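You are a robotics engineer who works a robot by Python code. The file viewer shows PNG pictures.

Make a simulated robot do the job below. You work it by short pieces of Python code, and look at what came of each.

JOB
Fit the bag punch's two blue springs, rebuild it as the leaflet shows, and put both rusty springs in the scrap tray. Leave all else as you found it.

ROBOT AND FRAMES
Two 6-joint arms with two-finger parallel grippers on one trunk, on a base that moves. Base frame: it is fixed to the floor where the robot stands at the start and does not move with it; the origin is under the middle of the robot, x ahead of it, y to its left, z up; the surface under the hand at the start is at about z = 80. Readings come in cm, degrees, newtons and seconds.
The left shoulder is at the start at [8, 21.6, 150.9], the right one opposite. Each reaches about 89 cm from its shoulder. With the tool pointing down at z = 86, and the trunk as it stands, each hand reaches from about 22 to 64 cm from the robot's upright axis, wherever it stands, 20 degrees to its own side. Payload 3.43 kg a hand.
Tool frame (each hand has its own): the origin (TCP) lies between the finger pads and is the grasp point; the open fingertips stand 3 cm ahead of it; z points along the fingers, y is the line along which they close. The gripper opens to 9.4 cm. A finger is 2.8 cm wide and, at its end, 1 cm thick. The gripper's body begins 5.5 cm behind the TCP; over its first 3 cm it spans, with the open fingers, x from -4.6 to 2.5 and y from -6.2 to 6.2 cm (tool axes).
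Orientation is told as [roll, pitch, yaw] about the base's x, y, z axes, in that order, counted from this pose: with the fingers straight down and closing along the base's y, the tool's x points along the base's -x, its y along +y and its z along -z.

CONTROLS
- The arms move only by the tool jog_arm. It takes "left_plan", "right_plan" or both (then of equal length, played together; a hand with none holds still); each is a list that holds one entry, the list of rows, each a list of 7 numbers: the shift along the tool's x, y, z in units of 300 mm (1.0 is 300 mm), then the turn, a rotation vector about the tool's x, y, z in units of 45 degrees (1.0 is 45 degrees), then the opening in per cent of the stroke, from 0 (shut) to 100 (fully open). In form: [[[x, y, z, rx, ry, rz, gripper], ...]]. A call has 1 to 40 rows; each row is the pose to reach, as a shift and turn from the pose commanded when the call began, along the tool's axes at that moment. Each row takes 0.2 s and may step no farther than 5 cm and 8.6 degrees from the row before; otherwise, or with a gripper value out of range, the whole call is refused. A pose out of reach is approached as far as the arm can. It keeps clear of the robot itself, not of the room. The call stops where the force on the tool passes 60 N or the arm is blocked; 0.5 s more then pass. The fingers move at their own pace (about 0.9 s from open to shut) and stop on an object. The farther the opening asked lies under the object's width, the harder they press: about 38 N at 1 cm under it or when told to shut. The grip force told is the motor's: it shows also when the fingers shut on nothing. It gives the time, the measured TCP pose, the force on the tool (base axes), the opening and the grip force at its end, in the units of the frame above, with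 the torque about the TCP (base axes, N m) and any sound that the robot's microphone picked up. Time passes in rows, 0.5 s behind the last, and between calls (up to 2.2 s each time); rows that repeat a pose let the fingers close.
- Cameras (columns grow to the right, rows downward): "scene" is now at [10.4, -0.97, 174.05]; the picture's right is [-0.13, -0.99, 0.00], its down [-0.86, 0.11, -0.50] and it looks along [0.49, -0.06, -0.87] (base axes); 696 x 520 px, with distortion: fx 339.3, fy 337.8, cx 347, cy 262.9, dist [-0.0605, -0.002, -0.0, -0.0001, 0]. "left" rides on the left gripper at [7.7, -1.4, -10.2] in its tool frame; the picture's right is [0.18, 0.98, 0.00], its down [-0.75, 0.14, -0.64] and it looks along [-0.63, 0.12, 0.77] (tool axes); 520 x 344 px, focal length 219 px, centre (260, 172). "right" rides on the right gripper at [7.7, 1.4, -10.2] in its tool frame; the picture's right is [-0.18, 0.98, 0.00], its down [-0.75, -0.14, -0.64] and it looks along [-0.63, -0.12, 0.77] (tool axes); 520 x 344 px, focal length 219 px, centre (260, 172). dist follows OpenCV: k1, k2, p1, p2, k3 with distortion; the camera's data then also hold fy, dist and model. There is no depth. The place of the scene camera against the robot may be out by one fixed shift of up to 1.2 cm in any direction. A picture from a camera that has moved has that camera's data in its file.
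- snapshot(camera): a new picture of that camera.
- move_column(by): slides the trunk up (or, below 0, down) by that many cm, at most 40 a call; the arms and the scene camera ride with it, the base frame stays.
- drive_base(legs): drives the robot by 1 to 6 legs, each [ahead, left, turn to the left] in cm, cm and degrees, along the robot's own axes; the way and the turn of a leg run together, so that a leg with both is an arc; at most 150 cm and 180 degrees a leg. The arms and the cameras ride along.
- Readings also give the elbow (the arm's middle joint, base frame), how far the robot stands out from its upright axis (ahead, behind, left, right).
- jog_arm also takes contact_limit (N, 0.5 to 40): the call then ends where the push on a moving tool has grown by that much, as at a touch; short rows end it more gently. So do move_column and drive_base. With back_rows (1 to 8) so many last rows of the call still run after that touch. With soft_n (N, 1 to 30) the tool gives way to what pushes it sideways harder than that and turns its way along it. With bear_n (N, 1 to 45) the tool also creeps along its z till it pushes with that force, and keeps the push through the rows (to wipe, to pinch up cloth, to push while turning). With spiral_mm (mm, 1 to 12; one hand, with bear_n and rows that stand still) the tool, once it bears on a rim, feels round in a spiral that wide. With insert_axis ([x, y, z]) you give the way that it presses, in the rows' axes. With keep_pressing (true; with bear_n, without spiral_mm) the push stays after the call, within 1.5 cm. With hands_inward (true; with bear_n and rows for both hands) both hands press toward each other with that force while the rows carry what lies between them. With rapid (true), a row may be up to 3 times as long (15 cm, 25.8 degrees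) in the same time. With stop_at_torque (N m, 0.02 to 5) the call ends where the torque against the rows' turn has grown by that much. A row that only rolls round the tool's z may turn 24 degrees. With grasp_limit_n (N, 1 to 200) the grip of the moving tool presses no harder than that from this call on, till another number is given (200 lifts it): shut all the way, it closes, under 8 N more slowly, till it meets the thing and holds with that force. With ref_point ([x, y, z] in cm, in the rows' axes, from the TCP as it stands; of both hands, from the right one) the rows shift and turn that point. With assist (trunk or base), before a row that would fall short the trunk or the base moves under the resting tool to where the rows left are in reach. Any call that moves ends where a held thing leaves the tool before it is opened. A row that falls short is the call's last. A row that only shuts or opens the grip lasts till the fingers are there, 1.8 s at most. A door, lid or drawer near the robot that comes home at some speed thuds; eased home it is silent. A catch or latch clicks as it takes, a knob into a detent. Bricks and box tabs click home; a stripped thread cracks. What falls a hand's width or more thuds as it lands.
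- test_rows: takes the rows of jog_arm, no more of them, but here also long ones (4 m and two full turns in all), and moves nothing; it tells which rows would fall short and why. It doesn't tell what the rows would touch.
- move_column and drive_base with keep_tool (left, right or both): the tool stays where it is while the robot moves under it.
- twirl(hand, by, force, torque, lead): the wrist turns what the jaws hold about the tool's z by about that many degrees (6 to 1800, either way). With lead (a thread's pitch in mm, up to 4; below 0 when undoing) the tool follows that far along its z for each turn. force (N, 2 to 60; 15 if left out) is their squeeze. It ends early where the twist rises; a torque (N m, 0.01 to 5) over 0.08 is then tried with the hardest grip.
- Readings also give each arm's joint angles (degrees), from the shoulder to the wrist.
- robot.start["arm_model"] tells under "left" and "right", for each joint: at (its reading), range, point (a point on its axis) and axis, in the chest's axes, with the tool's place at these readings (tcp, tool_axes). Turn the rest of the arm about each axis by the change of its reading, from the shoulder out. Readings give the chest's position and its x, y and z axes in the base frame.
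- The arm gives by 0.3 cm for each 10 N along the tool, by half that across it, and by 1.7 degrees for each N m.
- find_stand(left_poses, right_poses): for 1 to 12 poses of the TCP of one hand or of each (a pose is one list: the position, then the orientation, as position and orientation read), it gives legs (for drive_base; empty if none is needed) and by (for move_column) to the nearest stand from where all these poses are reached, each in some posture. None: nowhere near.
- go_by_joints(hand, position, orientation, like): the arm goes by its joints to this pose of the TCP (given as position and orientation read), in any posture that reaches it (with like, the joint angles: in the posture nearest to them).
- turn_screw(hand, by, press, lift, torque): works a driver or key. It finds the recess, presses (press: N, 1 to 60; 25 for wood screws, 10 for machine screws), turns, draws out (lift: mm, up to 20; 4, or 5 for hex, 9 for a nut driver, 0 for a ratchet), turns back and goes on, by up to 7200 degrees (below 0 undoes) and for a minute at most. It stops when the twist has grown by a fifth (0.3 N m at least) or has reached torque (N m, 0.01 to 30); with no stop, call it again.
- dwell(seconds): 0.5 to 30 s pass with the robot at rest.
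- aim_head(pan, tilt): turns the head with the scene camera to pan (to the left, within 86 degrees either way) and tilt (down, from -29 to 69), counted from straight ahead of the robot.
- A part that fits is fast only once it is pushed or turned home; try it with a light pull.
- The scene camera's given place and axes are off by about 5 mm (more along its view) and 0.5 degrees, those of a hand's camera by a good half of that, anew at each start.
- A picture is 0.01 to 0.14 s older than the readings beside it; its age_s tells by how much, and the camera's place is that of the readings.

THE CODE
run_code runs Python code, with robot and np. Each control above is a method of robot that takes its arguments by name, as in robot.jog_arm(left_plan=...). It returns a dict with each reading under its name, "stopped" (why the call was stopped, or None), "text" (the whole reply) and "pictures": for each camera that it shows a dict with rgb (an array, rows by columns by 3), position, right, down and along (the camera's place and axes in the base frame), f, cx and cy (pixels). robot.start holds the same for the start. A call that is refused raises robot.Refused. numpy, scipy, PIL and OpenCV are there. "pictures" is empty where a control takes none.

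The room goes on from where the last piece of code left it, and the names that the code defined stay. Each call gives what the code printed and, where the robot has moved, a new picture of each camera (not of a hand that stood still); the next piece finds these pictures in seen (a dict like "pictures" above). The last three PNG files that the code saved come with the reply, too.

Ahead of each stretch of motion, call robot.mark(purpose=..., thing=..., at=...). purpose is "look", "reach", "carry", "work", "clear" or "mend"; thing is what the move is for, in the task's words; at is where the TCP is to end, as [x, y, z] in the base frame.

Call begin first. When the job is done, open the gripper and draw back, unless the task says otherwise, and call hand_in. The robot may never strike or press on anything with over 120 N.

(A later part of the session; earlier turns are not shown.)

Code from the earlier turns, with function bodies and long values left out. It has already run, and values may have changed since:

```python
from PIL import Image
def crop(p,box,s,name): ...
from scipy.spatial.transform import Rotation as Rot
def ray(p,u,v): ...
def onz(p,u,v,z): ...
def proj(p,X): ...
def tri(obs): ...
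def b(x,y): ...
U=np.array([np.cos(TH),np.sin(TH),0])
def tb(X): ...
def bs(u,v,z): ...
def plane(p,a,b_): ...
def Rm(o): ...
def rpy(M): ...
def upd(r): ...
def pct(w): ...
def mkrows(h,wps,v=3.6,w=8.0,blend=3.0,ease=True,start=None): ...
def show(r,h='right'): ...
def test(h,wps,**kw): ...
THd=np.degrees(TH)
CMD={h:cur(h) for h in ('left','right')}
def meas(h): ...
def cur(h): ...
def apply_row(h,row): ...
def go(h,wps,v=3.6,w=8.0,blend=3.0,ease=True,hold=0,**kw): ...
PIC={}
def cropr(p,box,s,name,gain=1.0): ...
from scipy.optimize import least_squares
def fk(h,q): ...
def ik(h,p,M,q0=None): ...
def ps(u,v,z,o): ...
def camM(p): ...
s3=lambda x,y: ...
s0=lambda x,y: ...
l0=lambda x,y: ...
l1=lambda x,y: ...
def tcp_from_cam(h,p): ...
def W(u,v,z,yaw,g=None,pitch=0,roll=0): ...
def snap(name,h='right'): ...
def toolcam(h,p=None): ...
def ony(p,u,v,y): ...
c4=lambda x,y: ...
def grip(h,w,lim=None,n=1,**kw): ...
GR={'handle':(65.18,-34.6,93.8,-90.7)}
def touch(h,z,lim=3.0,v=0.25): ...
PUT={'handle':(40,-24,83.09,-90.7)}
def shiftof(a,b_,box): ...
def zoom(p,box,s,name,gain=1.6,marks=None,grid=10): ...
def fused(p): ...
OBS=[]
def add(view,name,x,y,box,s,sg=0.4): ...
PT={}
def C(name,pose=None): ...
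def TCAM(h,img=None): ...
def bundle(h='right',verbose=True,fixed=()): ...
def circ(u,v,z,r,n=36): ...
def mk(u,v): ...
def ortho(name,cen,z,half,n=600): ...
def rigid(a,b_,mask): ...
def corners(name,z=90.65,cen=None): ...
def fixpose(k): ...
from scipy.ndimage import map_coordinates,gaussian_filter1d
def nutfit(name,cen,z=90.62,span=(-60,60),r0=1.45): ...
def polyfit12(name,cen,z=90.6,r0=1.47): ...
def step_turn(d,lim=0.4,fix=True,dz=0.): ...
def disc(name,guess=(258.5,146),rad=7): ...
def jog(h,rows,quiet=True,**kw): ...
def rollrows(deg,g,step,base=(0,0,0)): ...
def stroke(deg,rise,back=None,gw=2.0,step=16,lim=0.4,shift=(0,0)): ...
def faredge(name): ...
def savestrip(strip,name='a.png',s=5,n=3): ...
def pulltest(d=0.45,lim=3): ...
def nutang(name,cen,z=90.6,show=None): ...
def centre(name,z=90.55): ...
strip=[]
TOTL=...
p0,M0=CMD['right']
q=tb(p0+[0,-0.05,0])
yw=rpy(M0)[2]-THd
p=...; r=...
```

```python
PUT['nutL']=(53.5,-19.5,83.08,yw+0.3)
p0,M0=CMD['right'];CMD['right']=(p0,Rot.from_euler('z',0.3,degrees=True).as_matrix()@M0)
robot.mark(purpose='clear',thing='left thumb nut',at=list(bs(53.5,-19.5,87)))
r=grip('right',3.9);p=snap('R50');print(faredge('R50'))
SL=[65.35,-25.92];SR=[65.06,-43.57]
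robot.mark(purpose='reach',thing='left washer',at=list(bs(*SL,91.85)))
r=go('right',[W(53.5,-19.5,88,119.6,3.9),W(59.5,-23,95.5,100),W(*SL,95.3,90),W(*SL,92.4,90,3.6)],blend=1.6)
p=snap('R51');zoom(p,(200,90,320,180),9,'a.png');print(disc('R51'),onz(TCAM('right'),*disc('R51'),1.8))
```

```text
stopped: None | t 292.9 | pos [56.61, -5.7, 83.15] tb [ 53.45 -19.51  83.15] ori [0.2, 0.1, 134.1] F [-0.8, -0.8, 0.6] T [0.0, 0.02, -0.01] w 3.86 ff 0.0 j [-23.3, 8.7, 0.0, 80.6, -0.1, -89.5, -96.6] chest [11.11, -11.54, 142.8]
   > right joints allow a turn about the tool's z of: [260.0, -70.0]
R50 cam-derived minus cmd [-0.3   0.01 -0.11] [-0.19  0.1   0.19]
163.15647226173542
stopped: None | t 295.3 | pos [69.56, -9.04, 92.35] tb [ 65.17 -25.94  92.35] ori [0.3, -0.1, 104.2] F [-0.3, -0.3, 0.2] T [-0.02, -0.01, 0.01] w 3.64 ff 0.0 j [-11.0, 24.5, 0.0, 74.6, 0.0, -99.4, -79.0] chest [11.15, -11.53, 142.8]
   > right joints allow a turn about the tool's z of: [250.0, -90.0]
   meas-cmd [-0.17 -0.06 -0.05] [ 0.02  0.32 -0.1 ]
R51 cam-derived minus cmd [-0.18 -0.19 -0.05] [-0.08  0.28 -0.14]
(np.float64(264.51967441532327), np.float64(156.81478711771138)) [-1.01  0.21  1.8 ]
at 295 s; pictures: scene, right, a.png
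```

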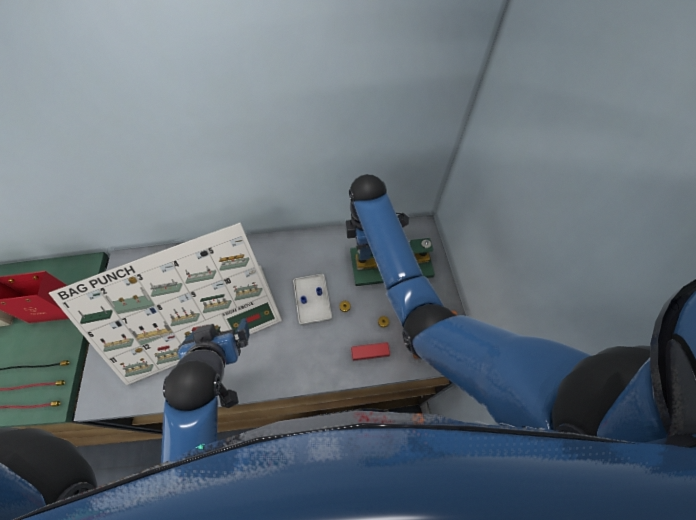

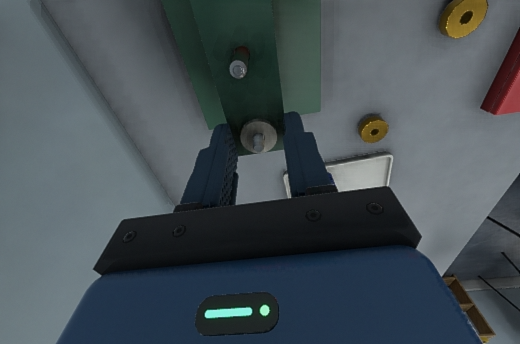

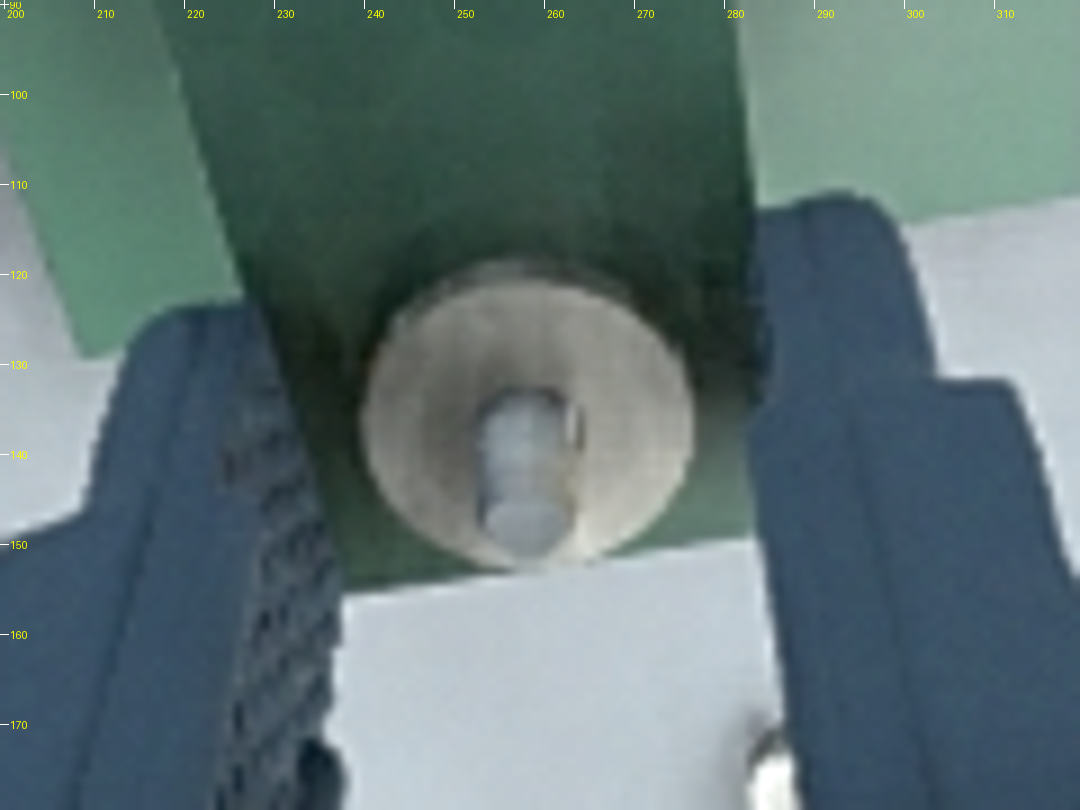

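```python
tc=TCAM('right')
def ellipse_pts(name,cen,r,z,chan=None,span=(0,360),sign=-1,w=0.25):
    """edge points of a level circle, in bench axes; returns centre, radius"""
    c=C(name);im=c['rgb'].astype(float);g=im.mean(2) if chan is None else chan(im);P_=[]
    for a in np.radians(np.arange(span[0],span[1],6.)):
        rr=np.arange(r-w,r+w,.01);X=np.array([bs(cen[0]+q*np.cos(a),cen[1]+q*np.sin(a),z) for q in rr]);q=proj(c,X)
        s=gaussian_filter1d(map_coordinates(g,[q[:,1],q[:,0]],order=3),2.5,order=1)*sign;i=np.argmax(s);P_.append((cen[0]+rr[i]*np.cos(a),cen[1]+rr[i]*np.sin(a)))
    P_=np.array(P_);s=least_squares(lambda x:np.linalg.norm(P_-x[:2],axis=1)-x[2],[*cen,r],loss='cauchy',f_scale=0.02);return s.x
print('washer',onz(tc,258.2,136.8,3.25),'stud',onz(tc,258,147.8,1.8))
print(ellipse_pts('R51',SL,1.3,89.1,chan=lambda im:im[...,0]))
off=onz(tc,258.2,136.8,3.25);t,M=CMD['right'];q=tb(t+M@np.array([off[0],off[1],0]));print(q)
r=go('right',[W(q[0],q[1],92.2,90,3.2)],v=1,ease=False,hold=1)
r=touch('right',91.3,lim=2.5,v=0.15)
p=snap('R52');zoom(p,(200,90,320,180),9,'a.png')
```

```text
washer [-0.23 -0.09  3.25] stud [-0.2  -0.09  1.8 ]
[ 65.34 -25.68   1.31]
[ 65.44 -25.69  92.4 ]
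stopped: None | t 296.1 | pos [69.79, -8.73, 92.21] tb [ 65.47 -25.7   92.21] ori [0.3, 0.0, 104.2] F [0.4, -0.4, 1.2] T [0.01, 0.0, 0.0] w 3.22 ff 0.3 j [-11.3, 24.8, 0.0, 73.9, 0.0, -99.0, -78.7] chest [11.13, -11.54, 142.8]
   > right joints allow a turn about the tool's z of: [250.0, -90.0]
   meas-cmd [0.03 0.   0.01] [-0.07  0.29 -0.1 ]
stopped: stopped in row 3 (right hand): the force on the tool changed by as much as was asked; the commanded pose now lies on the row's line, as far along as the tool got | t 297.1 | pos [69.81, -8.71, 92.2] tb [ 65.5  -25.68  92.2 ] ori [0.3, 0.0, 104.2] F [0.2, -0.8, 1.3] T [0.02, 0.0, 0.0] w 3.22 ff 0.0 j [-11.2, 24.9, 0.0, 73.8, 0.0, -99.0, -78.7] chest [11.12, -11.54, 142.8]
   > right joints allow a turn about the tool's z of: [250.0, -90.0]
   > stopped in row 3 (right hand): the force on the tool changed by as much as was asked; the commanded pose now lies on the row's line, as far along as the tool got
   cmd [ 65.44 -25.69  92.25] meas-cmd [ 0.05  0.02 -0.05]
R52 cam-derived minus cmd [-0.   -0.16 -0.05] [-0.13  0.24 -0.11]
at 297 s; pictures: scene, right, a.png
```

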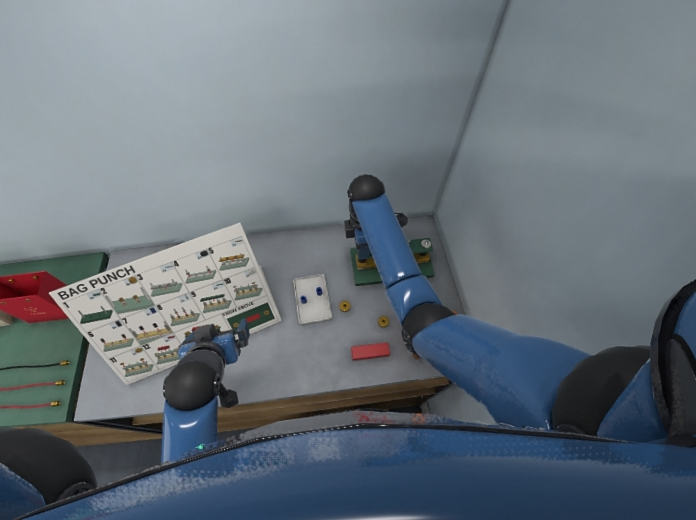

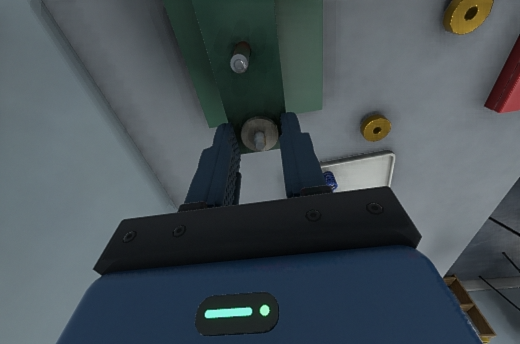

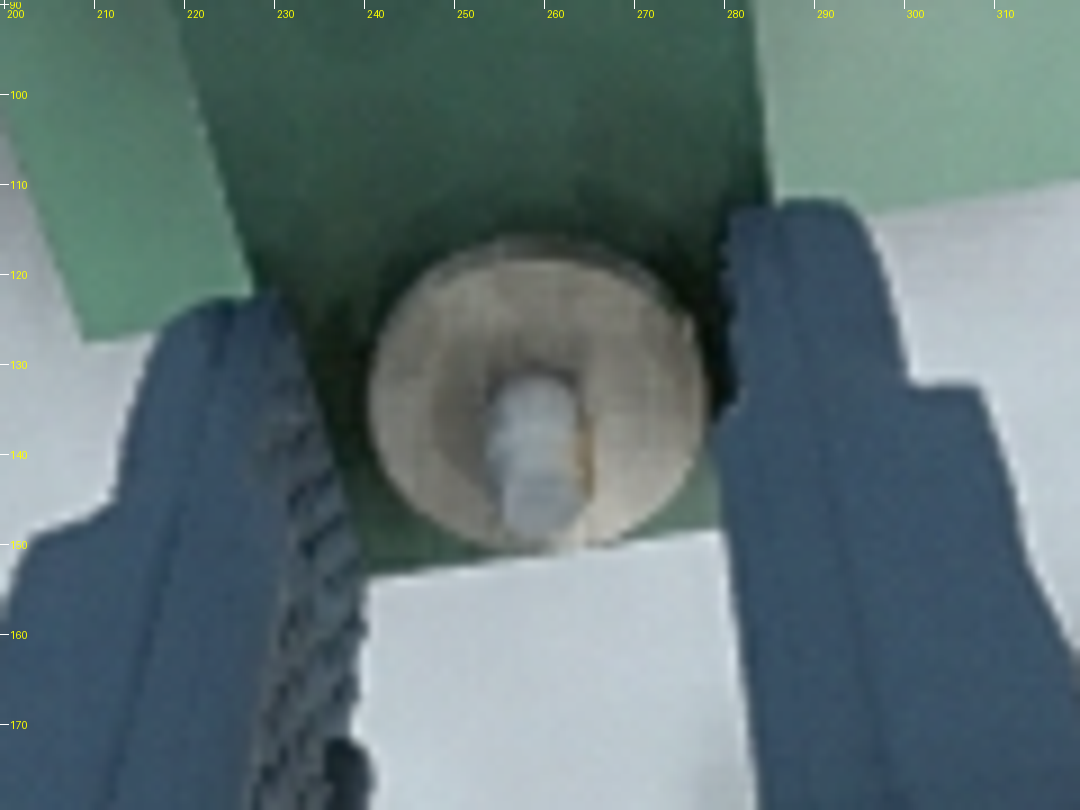

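```python
for k,pts in [('R52',[(200+368/9-.5,90+577/9-.5),(200+720/9-.5,90+529/9-.5)]),('R51',[(200+343/9-.5,90+595/9-.5),(200+752/9-.5,90+537/9-.5)])]:
    for q in pts: print(k,'plate end',tb(onz(C(k),*q,88.75)))
print('stud52',tb(onz(C('R52'),259.7,145.3,90.55)),'stud51',tb(onz(C('R51'),258,147.8,90.55)))
print('washer52',ellipse_pts('R52',[65.35,-25.75],1.3,89.1,chan=lambda im:im[...,0]))
print('baseBL',tb(onz(C('R52'),200+85/9-.5,90+342/9-.5,81.39)),tb(onz(C('R51'),200+82/9-.5,90+358/9-.5,81.39)))
zoom(PIC['R52'],(150,0,340,160),6,'a.png');zoom(PIC['R45'],(170,0,360,160),6,'b.png')
zoom(PIC['R39'],(0,180,150,344),7,'c.png')
```

```text
R52 plate end [ 67.18 -24.17  88.75]
R52 plate end [ 64.16 -24.09  88.75]
R51 plate end [ 67.28 -24.16  88.75]
R51 plate end [ 63.72 -24.08  88.75]
stud52 [ 65.36 -25.78  90.55] stud51 [ 65.33 -25.74  90.55]
washer52 [ 65.41 -25.66   1.31]
baseBL [ 71.41 -23.21  81.39] [ 71.38 -23.16  81.39]
at 297 s; pictures: a.png, b.png, c.png
```

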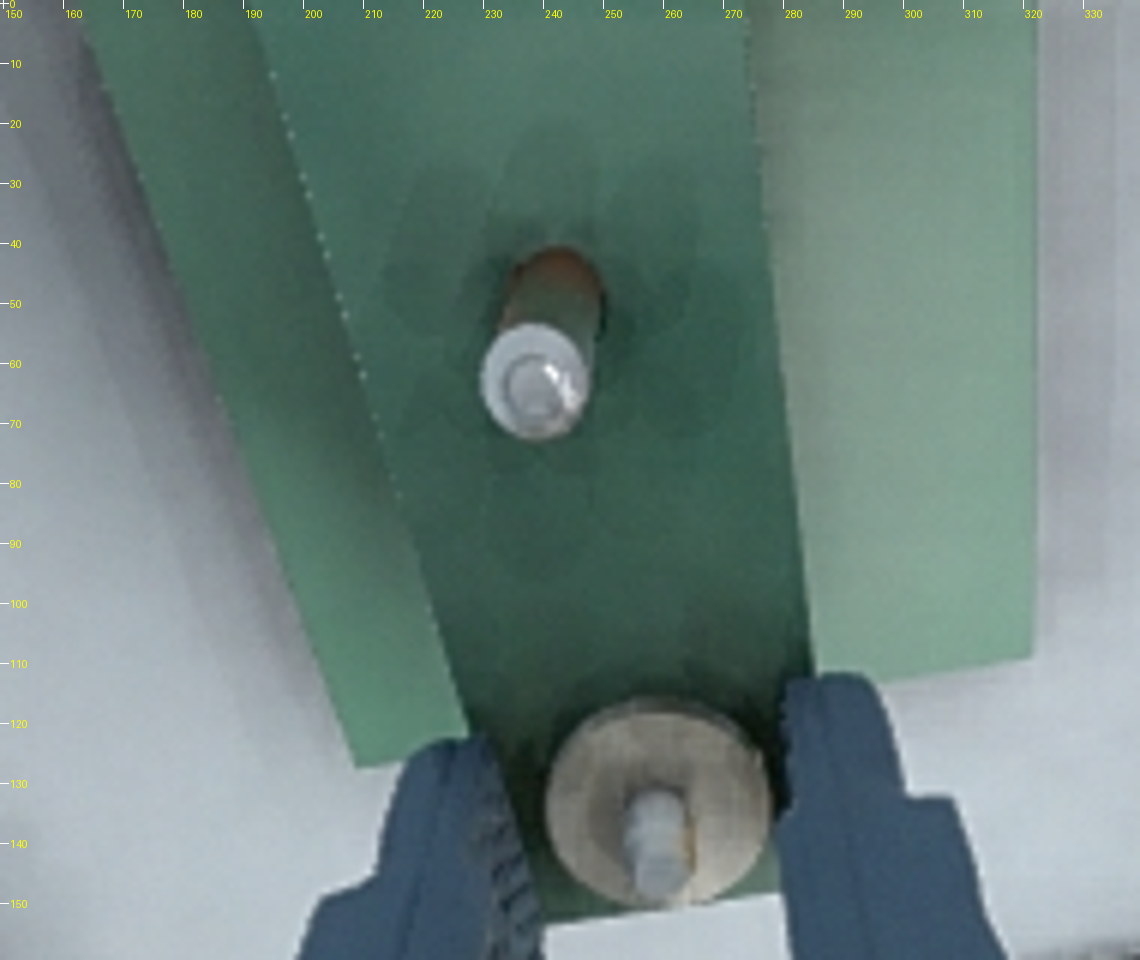

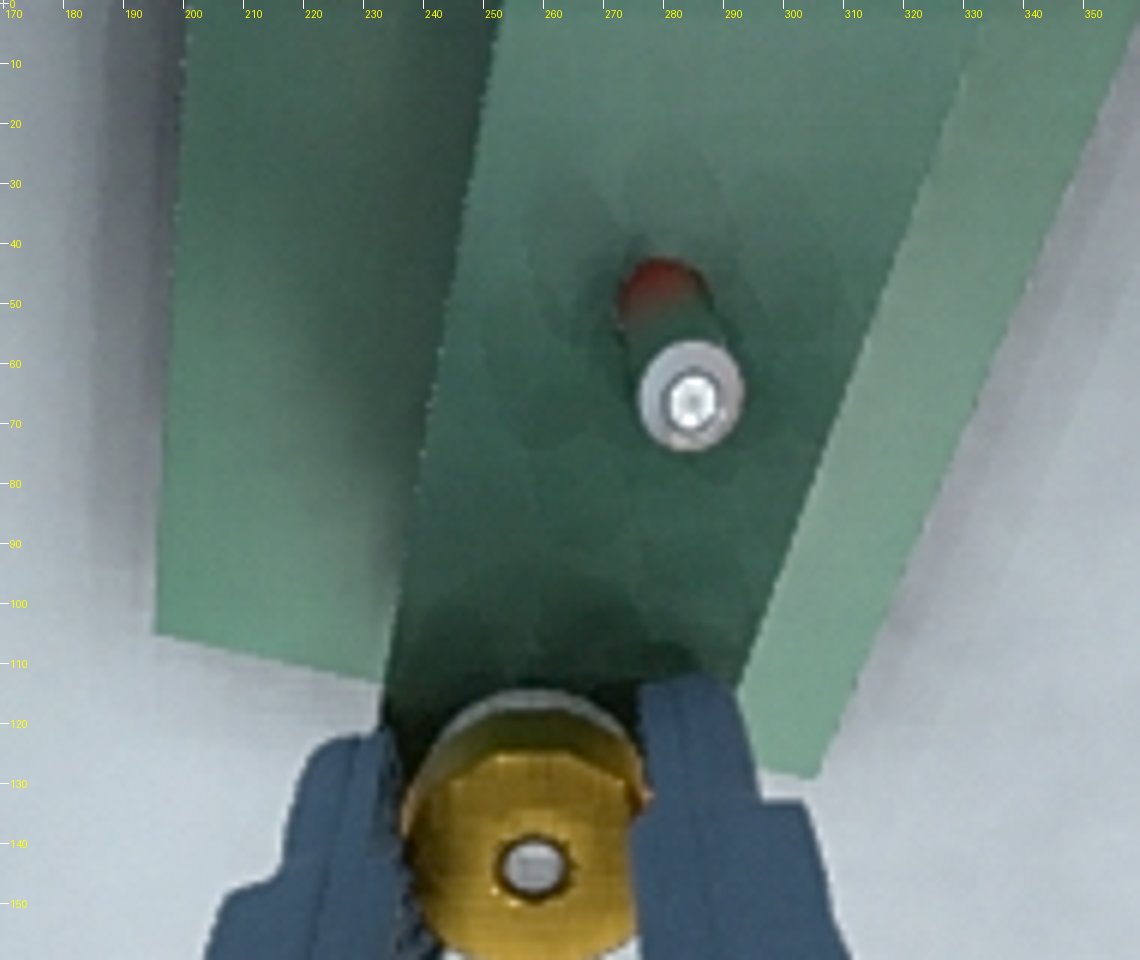

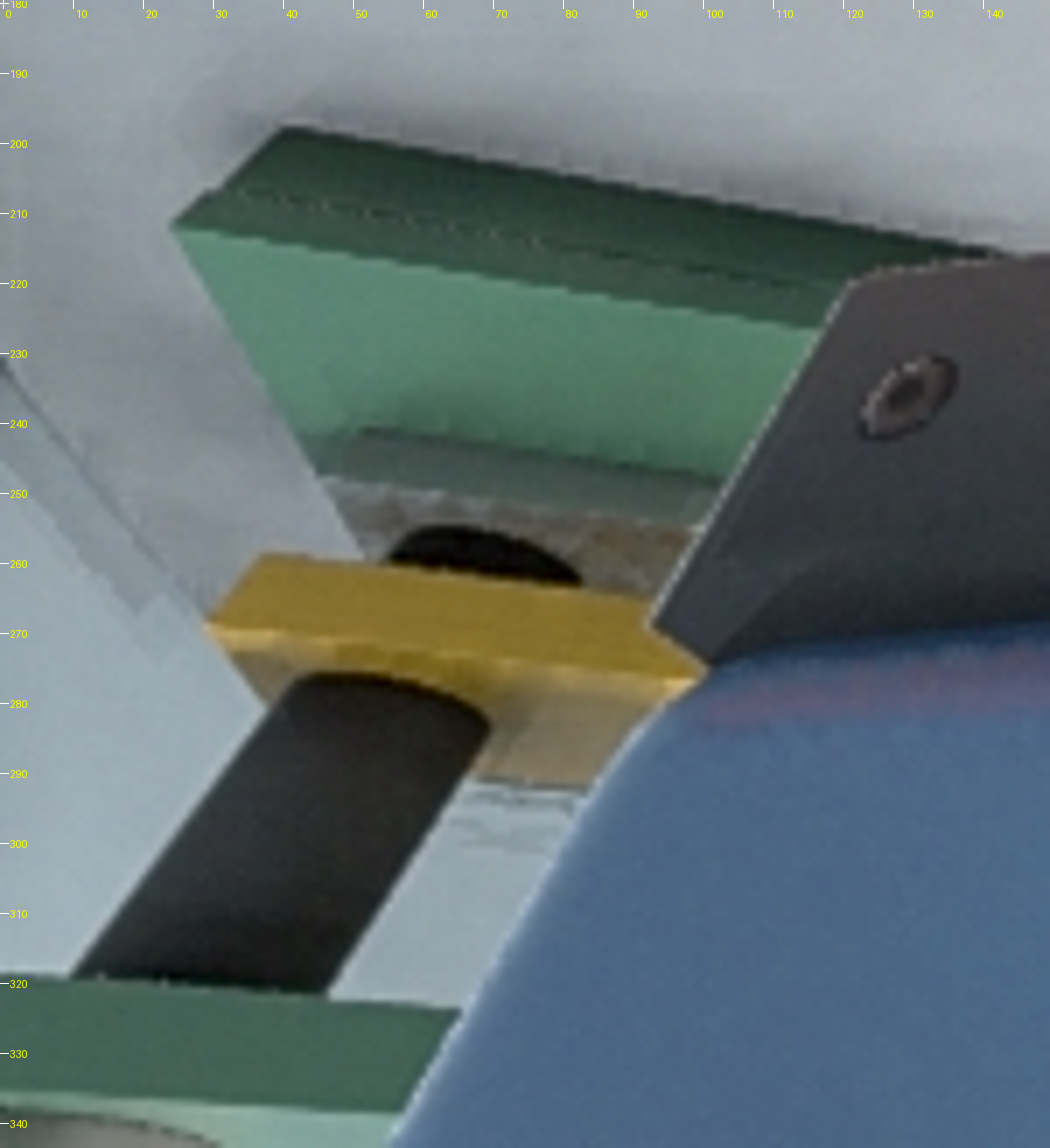

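```python
bx=(0,180)
add('R39','baseFR',172,225,bx,7);add('R39','brassFR',205,622,bx,7,.6)
add('R52','studL',537,502,(200,90),9,.6);add('R52','baseBL',85,342,(200,90),9);add('R52','pinL',533,388,(150,0),6);add('R52','baseFL',1032,658,(150,0),6)
add('R45','pinL',692,401,(170,0),6);add('R45','baseBL',155,634,(170,0),6);add('R45','baseFL',818,778,(170,0),6);OBS.append(('R45','studL',*disc('R45'),.4))
add('R22','studR',555,618,(190,70),8);add('R22','baseFR',83,366,(190,70),8);add('R22','baseBR',991,432,(190,70),8);add('R22','topBR',748,663,(190,70),8,.6)
add('R25','baseBR',1087,208,(190,70),8);add('R25','studR',547,617,(190,70),8);add('R25','pinR',175,52,(190,70),8)
add('R21','topBR',722,670,(190,50),8,.6)
bundle()
def onvert(c,uv,u,v):
    o,d=ray(c,*uv);P0=bs(u,v,0);t=((P0-o)[:2]@d[:2])/(d[:2]@d[:2]);return tb(o+t*d)
c=C('R39');bf=tb(PT['baseFR']);br=tb(PT['brassFR'])
print('base bottom',onvert(c,(283/7-.5,180+127/7-.5),bf[0],bf[1]),'brass bottom',onvert(c,(260/7-.5,180+555/7-.5),br[0],br[1]))
def onu(c,uv,u):
    o,d=ray(c,*uv);return tb(o+d*(u-o@U)/(d@U))
print('plate front bottom',onu(c,(200/7-.5,180+982/7-.5),63.14),'top',onu(c,(200/7-.5,180+1103/7-.5),63.14))
```

```text
cal [0.073, 0.199, -0.136, 0.099, -0.147, 0.272, -0.0, 0.009] sd [0.04, 0.03, 0.06, 0.1, 0.12, 0.11, 0.01, 0.05] chi2 59.7 n 73
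  studR [ 65.09 -43.55  90.59] [0.03 0.06 0.1 ]
  baseFR [ 59.09 -46.09  81.51] [0.04 0.04 0.09]
  topFR [ 63.1  -45.1   88.83] [0.04 0.07 0.11]
  corner [ 81.66 -52.54  79.21] [0.59 0.56 0.72]
  pinR [ 65.13 -38.23  91.8 ] [0.03 0.04 0.08]
  brassFR [ 63.13 -45.08  84.31] [0.1  0.08 0.11]
  studL [ 65.33 -25.92  90.63] [0.03 0.03 0.09]
  baseFL [ 59.42 -23.21  81.56] [0.04 0.04 0.15]
  baseBL [ 71.26 -23.4   81.68] [0.06 0.07 0.17]
  pinL [ 65.23 -31.17  91.87] [0.03 0.03 0.08]
  topFL [ 63.49 -24.3   88.61] [0.15 0.09 0.42]
  baseBR [ 70.94 -46.15  81.72] [0.13 0.17 0.4 ]
  topBR [ 67.13 -45.47  88.33] [0.23 0.43 0.75]
base bottom [ 59.13 -46.04  79.88] brass bottom [ 63.12 -45.09  83.45]
plate front bottom [ 63.14 -42.6   87.94] top [ 63.14 -41.88  88.96]
at 297 s; pictures: none, as the robot has not moved
```

```python
p0,M0=CMD['right'];q=tb(p0);GR['washerL']=(q[0],q[1],q[2],90)
r=grip('right',2.15)
p=snap('R53');zoom(p,(200,90,320,180),9,'a.png')
robot.mark(purpose='carry',thing='left washer',at=list(bs(47,-17,83.1)))
r=go('right',[W(q[0],q[1],94.4,90)],v=0.5,ease=False,contact_limit=5)
p=snap('R54');zoom(p,(200,90,320,180),9,'b.png')
```

```text
stopped: None | t 297.9 | pos [69.78, -8.72, 92.2] tb [ 65.46 -25.69  92.2 ] ori [0.3, 0.0, 104.2] F [-0.3, 0.4, 1.2] T [0.0, 0.0, -0.02] w 2.51 ff 15.3 j [-11.3, 24.9, 0.0, 73.8, 0.0, -98.9, -78.7] chest [11.1, -11.54, 142.8]
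   > right joints allow a turn about the tool's z of: [250.0, -90.0]
R53 cam-derived minus cmd [-0.03 -0.16 -0.05] [-0.13  0.22 -0.11]
stopped: None | t 299.4 | pos [69.65, -8.83, 94.34] tb [ 65.31 -25.76  94.34] ori [0.3, 0.0, 104.2] F [0.5, 0.0, 0.2] T [0.01, 0.0, 0.01] w 2.51 ff 15.2 j [-11.3, 25.1, 0.0, 77.3, 0.0, -102.6, -78.7] chest [11.12, -11.54, 142.8]
   > right joints allow a turn about the tool's z of: [250.0, -90.0]
   meas-cmd [-0.11 -0.1  -0.06] [-0.07  0.29 -0.1 ]
R54 cam-derived minus cmd [-0.14 -0.03 -0.1 ] [-0.24  0.23 -0.2 ]
at 299 s; pictures: scene, right, a.png, b.png
```

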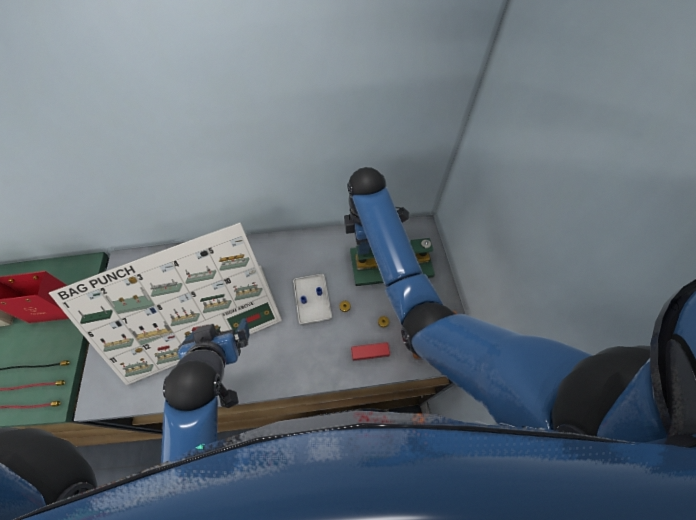

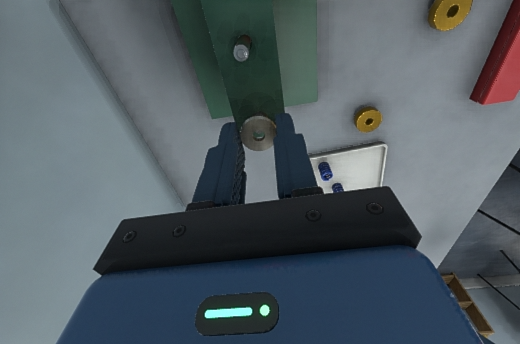

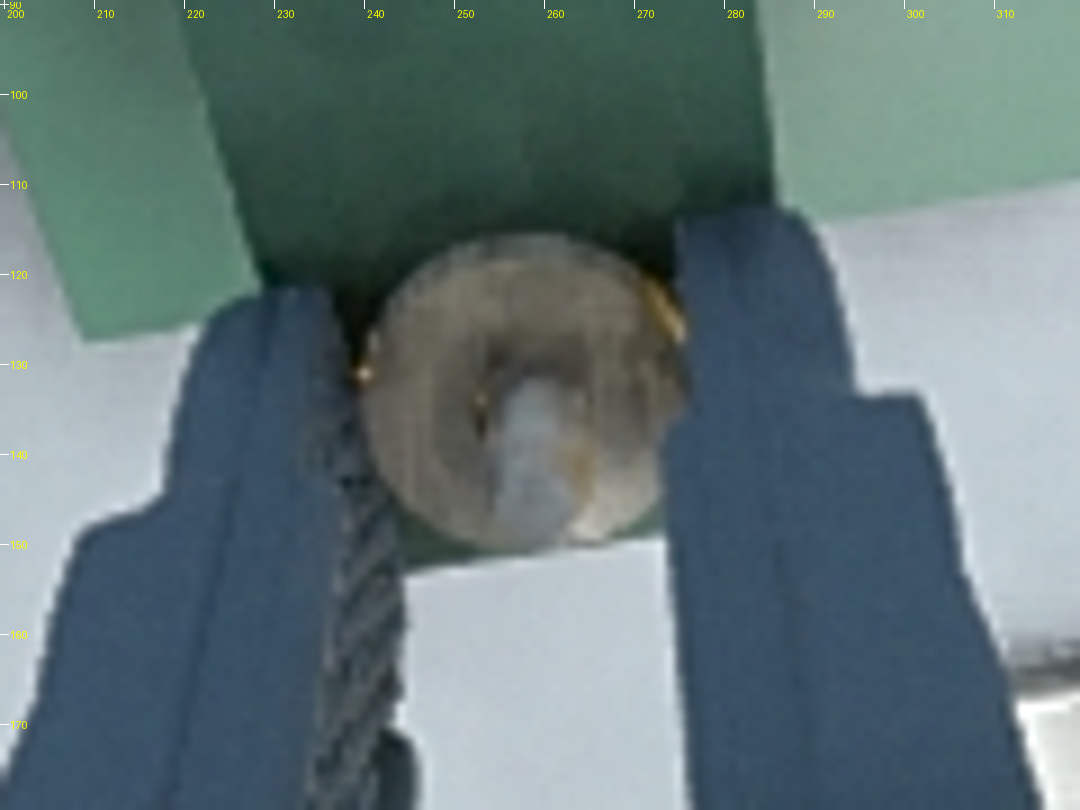

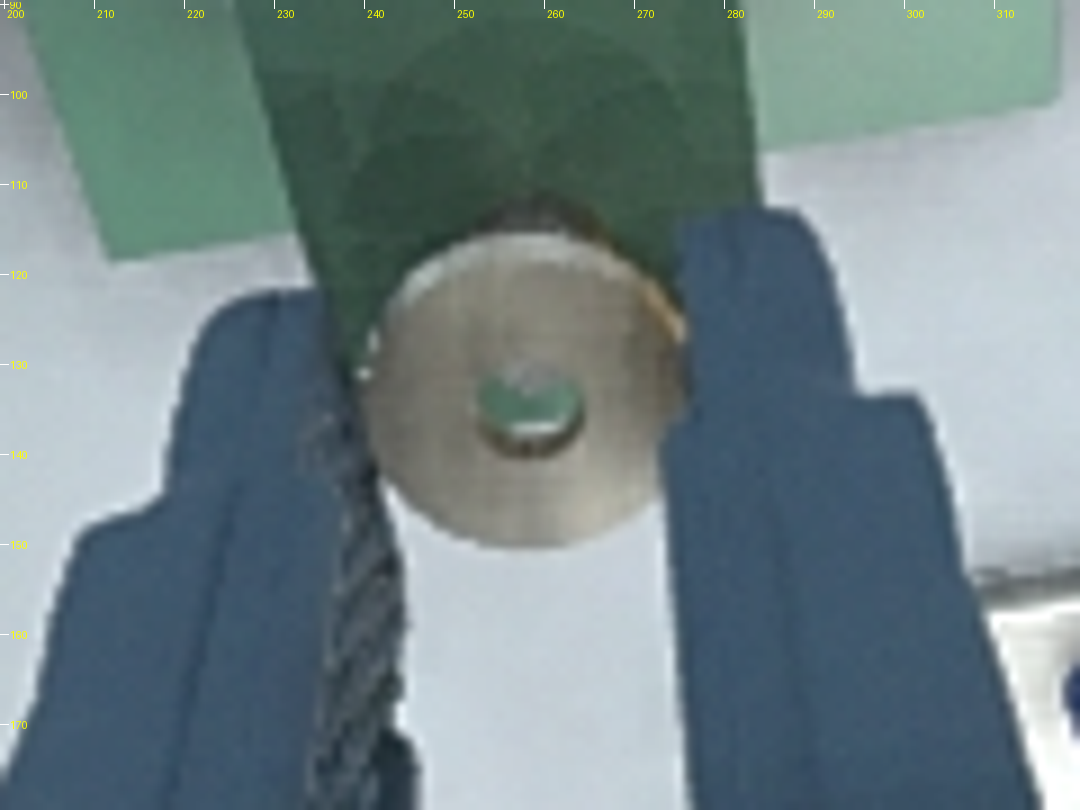

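```python
r=go('right',[W(q[0],q[1],95.2,90),W(57,-22,93.5,90),W(47,-17,88,90),W(47,-17,83.6,90)],blend=2)
r=go('right',[W(47,-17,83.12,90)],v=0.25,ease=False)
PUT['washerL']=(47,-17,83.12,90)
robot.mark(purpose='clear',thing='left washer',at=list(bs(47,-17,86.5)))
r=grip('right',3.4);p=snap('R55');zoom(p,(200,90,320,180),6,'a.png')
robot.mark(purpose='reach',thing='right washer',at=list(bs(*SR,92.2)))
r=go('right',[W(47,-17,86.5,90,3.4),W(57,-33,95.8,25),W(65.05,-43.55,95.5,0),W(65.05,-43.55,92.6,0,3.3)],blend=1.6)
p=snap('R56');zoom(p,(200,90,320,180),9,'b.png')
e=ellipse_pts('R56',SR,1.3,89.25,chan=lambda im:im[...,0]);t,M=fused(p);print(e,'offset in tool',M.T@(bs(e[0],e[1],89.25)-t))
```

```text
stopped: None | t 301.8 | pos [49.62, -4.81, 83.66] tb [ 46.89 -16.92  83.66] ori [0.3, 0.0, 104.2] F [0.7, -0.3, 0.7] T [-0.03, -0.02, -0.02] w 2.51 ff 15.1 j [-30.9, 1.1, 0.0, 90.7, 0.1, -92.1, -59.0] chest [11.12, -11.54, 142.8]
   > right joints allow a turn about the tool's z of: [230.0, -110.0]
   meas-cmd [-0.12  0.05  0.06] [-0.07  0.29 -0.1 ]
stopped: None | t 302.5 | pos [49.7, -4.69, 83.14] tb [ 47.   -16.82  83.14] ori [0.3, 0.0, 104.2] F [0.8, -0.9, -0.3] T [0.02, 0.02, -0.03] w 2.51 ff 15.1 j [-30.9, 1.1, 0.0, 89.9, 0.1, -91.2, -59.1] chest [11.11, -11.54, 142.8]
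   > right joints allow a turn about the tool's z of: [230.0, -110.0]
   meas-cmd [-0.04  0.17  0.02] [-0.07  0.29 -0.1 ]
stopped: None | t 303.3 | pos [49.72, -4.68, 83.12] tb [ 47.02 -16.82  83.12] ori [0.2, -0.1, 104.2] F [-0.7, -0.1, -0.5] T [-0.02, 0.04, 0.04] w 3.43 ff 0.0 j [-30.9, 1.2, 0.0, 89.8, 0.1, -91.2, -59.1] chest [11.12, -11.54, 142.8]
   > right joints allow a turn about the tool's z of: [230.0, -110.0]
R55 cam-derived minus cmd [-0.18  0.01 -0.13] [-0.22  0.24 -0.14]
stopped: None | t 306.9 | pos [73.68, -26.1, 92.48] tb [ 64.95 -43.49  92.48] ori [-0.1, 0.0, 14.3] F [-0.8, 0.3, 0.3] T [-0.01, 0.0, 0.01] w 3.43 ff 0.0 j [9.2, 23.5, 0.0, 76.5, -0.1, -100.0, -9.3] chest [11.09, -11.53, 142.8]
   > right joints allow a turn about the tool's z of: [180.0, -160.0]
   meas-cmd [-0.11  0.03 -0.12] [-0.1  -0.02  0.  ]
R56 cam-derived minus cmd [-0.08  0.12 -0.01] [-0.12  0.04  0.  ]
[ 65.19 -43.47   1.35] offset in tool [-0.18  0.04  3.32]
at 307 s; pictures: scene, right, a.png, b.png
```

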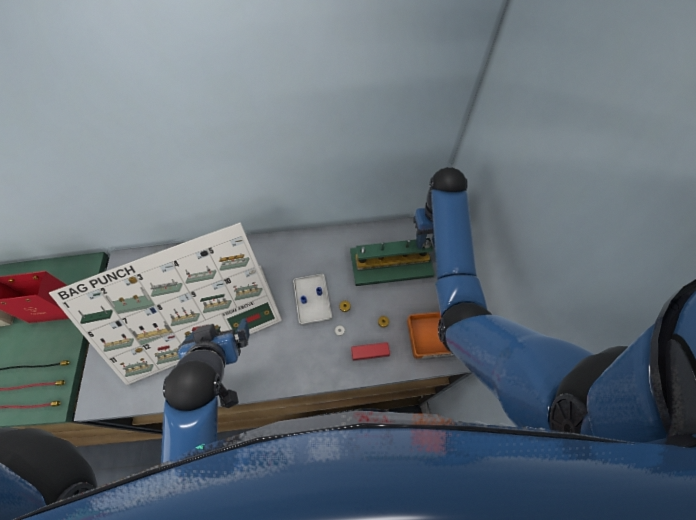

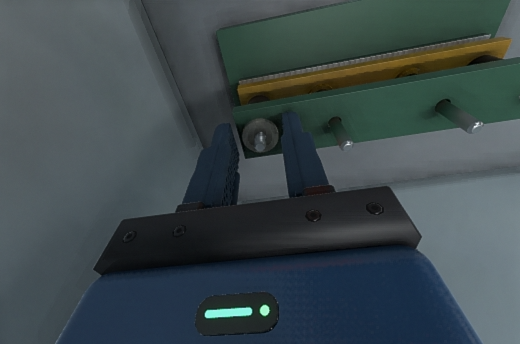

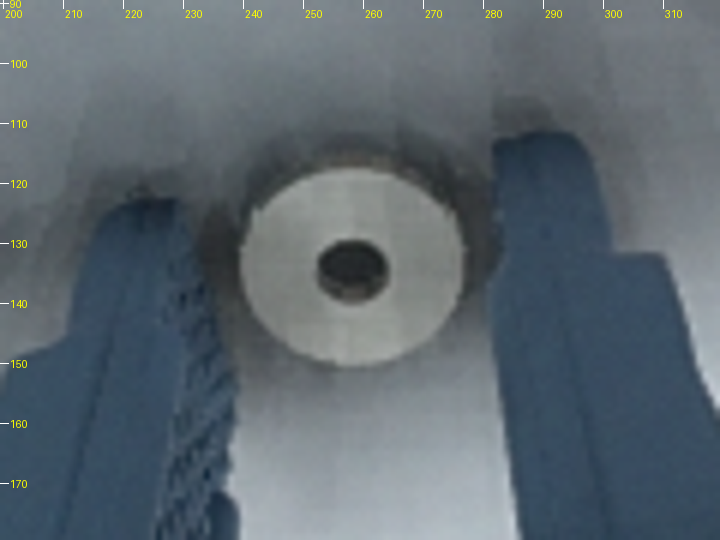

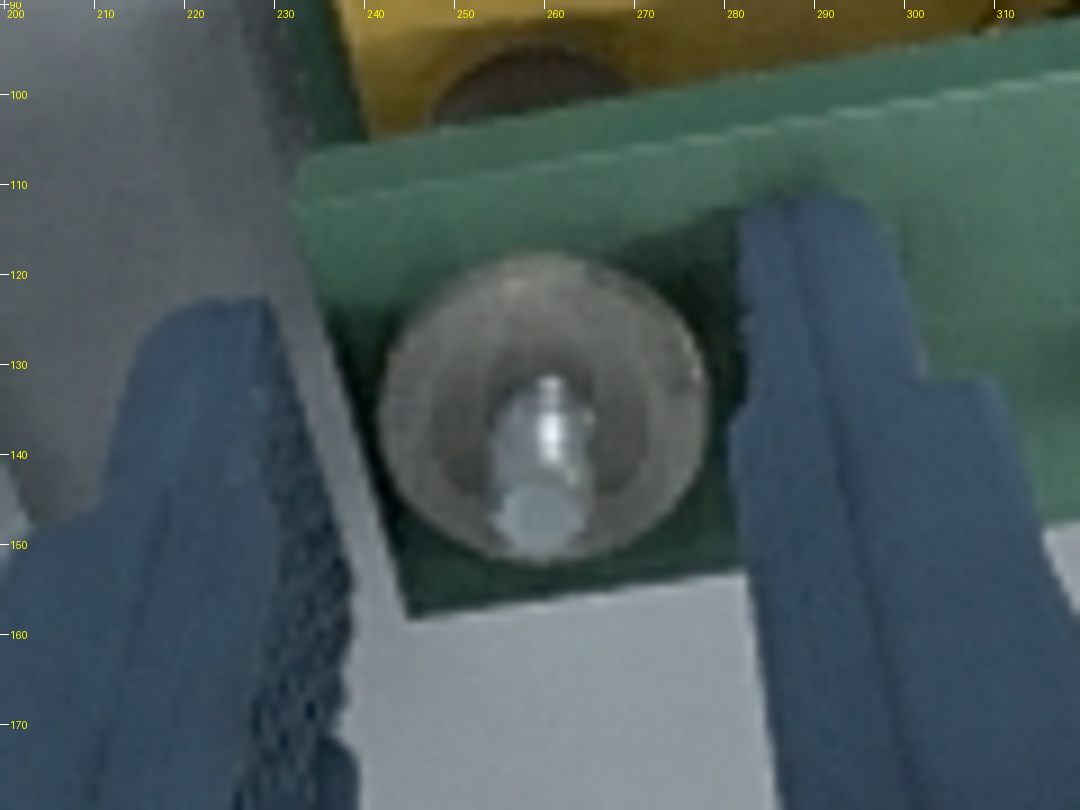

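```python
r=go('right',[W(65.19,-43.52,92.24,0)],v=0.2,ease=False,contact_limit=3)
if r['stopped']: CMD['right']=(bs(65.19,-43.52,92.27),Rm([0,0,THd]))
GR['washerR']=(65.19,-43.52,92.24,0)
r=grip('right',2.15)
p=snap('R57');zoom(p,(200,90,320,180),6,'a.png')
robot.mark(purpose='carry',thing='right washer',at=list(bs(47,-23,83.1)))
r=go('right',[W(65.19,-43.52,94.4,0)],v=0.6,ease=False,contact_limit=5)
p=snap('R58');zoom(p,(200,90,320,180),6,'b.png')
```

```text
stopped: None | t 307.8 | pos [73.74, -26.18, 92.17] tb [ 64.99 -43.58  92.17] ori [-0.1, 0.0, 14.3] F [-0.9, 0.0, 0.3] T [0.04, 0.05, -0.03] w 3.43 ff 0.2 j [9.1, 23.5, 0.0, 75.9, -0.1, -99.4, -9.2] chest [11.12, -11.54, 142.8]
   > right joints allow a turn about the tool's z of: [180.0, -160.0]
   meas-cmd [-0.18 -0.11 -0.07] [-0.1  -0.02  0.  ]
stopped: None | t 308.6 | pos [73.74, -26.18, 92.18] tb [ 64.99 -43.58  92.18] ori [0.0, 0.0, 14.3] F [-0.3, -0.7, 1.1] T [0.03, -0.02, 0.01] w 2.46 ff 15.4 j [9.1, 23.6, 0.0, 75.9, 0.0, -99.4, -9.2] chest [11.1, -11.54, 142.8]
   > right joints allow a turn about the tool's z of: [180.0, -160.0]
R57 cam-derived minus cmd [-0.22  0.05  0.01] [-0.02  0.04 -0.01]
stopped: None | t 310.0 | pos [73.93, -26.02, 94.31] tb [ 65.21 -43.47  94.31] ori [-0.1, 0.0, 14.3] F [0.1, 0.7, 0.2] T [0.02, -0.01, 0.0] w 2.46 ff 14.3 j [9.1, 23.9, 0.0, 79.2, -0.1, -103.1, -9.2] chest [11.12, -11.54, 142.8]
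   > right joints allow a turn about the tool's z of: [180.0, -160.0]
   meas-cmd [ 0.01  0.05 -0.09] [-0.1  -0.02  0.  ]
R58 cam-derived minus cmd [-0.22 -0.01 -0.07] [-0.08  0.04 -0.05]
at 310 s; pictures: scene, right, a.png, b.png
```

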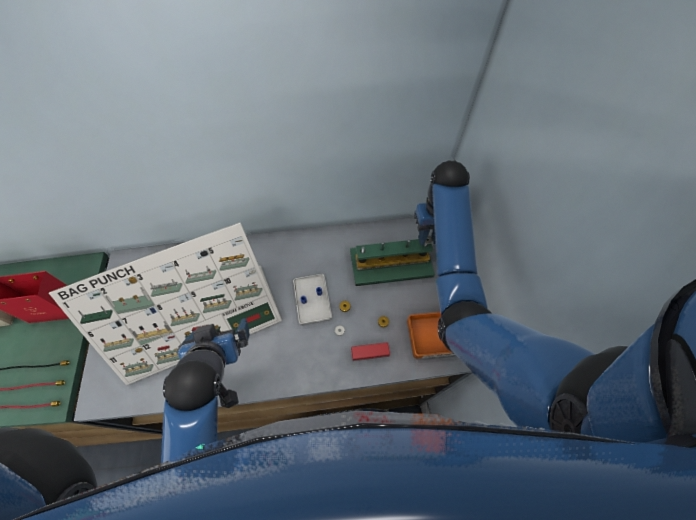

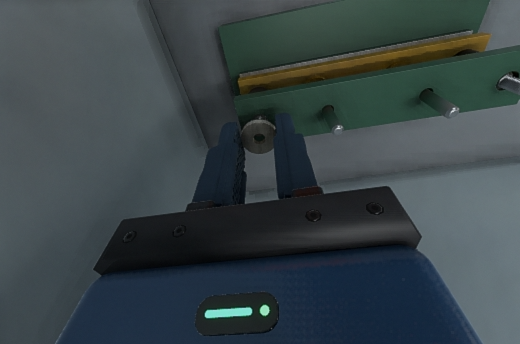

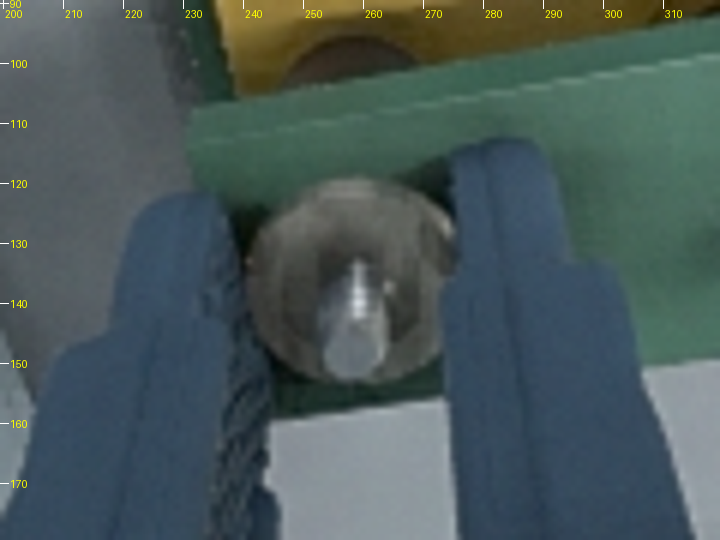

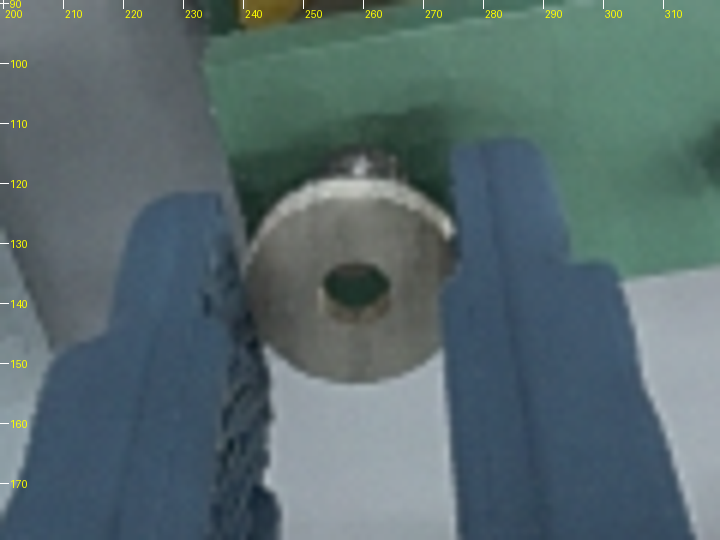

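```python
r=go('right',[W(65.19,-43.52,95.2,0),W(56,-33,93.5,0),W(47,-23,88,0),W(47,-23,83.6,0)],blend=2)
r=go('right',[W(47,-23,83.12,0)],v=0.25,ease=False)
PUT['washerR']=(47,-23,83.12,0)
robot.mark(purpose='clear',thing='right washer',at=list(bs(47,-23,86.5)))
r=grip('right',3.4);p=snap('R59');zoom(p,(200,90,320,180),6,'a.png')
robot.mark(purpose='reach',thing='top plate',at=list(bs(65.2,-34.7,91.25)))
r=go('right',[W(47,-23,86.5,0,3.4),W(56,-30,96.5,-60,5.2),W(65.2,-34.7,96.5,-90.7,5.6),W(65.2,-34.7,93.2,-90.7,5.6)],blend=1.6)
p=snap('R60');zoom(p,(170,0,350,200),6,'b.png')
```

```text
stopped: None | t 312.6 | pos [51.06, -10.79, 83.53] tb [ 46.81 -23.07  83.53] ori [-0.1, 0.0, 14.3] F [-0.3, -0.6, -0.9] T [0.01, 0.04, 0.01] w 2.46 ff 14.1 j [-22.2, -3.4, 0.0, 95.6, 0.0, -92.3, 22.1] chest [11.1, -11.54, 142.8]
   > right joints allow a turn about the tool's z of: [150.0, -190.0]
   meas-cmd [-0.16 -0.11 -0.07] [-0.1  -0.02  0.  ]
stopped: None | t 313.5 | pos [50.99, -10.73, 83.14] tb [ 46.76 -22.99  83.14] ori [0.0, 0.0, 14.3] F [0.2, 0.3, 0.0] T [-0.03, -0.02, 0.0] w 2.46 ff 14.8 j [-22.2, -3.4, 0.0, 94.9, -0.1, -91.5, 22.1] chest [11.12, -11.54, 142.8]
   > right joints allow a turn about the tool's z of: [150.0, -190.0]
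   meas-cmd [-0.23 -0.05  0.02] [0. 0. 0.]
stopped: None | t 314.4 | pos [51.01, -10.72, 83.1] tb [ 46.78 -22.99  83.1 ] ori [0.0, 0.0, 14.3] F [-0.1, 0.8, 1.2] T [0.03, 0.04, 0.02] w 3.38 ff 0.0 j [-22.2, -3.3, 0.0, 94.7, -0.1, -91.4, 22.1] chest [11.12, -11.54, 142.8]
   > right joints allow a turn about the tool's z of: [150.0, -190.0]
R59 cam-derived minus cmd [-0.25  0.05 -0.09] [-0.    0.08 -0.05]
stopped: None | t 317.9 | pos [71.74, -17.48, 93.15] tb [ 65.2  -34.66  93.15] ori [0.0, 0.0, -76.3] F [0.4, -0.1, 0.0] T [0.0, -0.02, 0.01] w 5.55 ff 0.1 j [-1.0, 22.6, 0.0, 79.0, 0.1, -101.5, 91.7] chest [11.11, -11.53, 142.8]
   > right joints allow a turn about the tool's z of: [80.0, -260.0]
   meas-cmd [-0.01  0.04 -0.05] [0.  0.  0.1]
R60 cam-derived minus cmd [-0.21  0.08 -0.18] [ 0.16  0.01 -0.14]
at 318 s; pictures: scene, right, a.png, b.png
```

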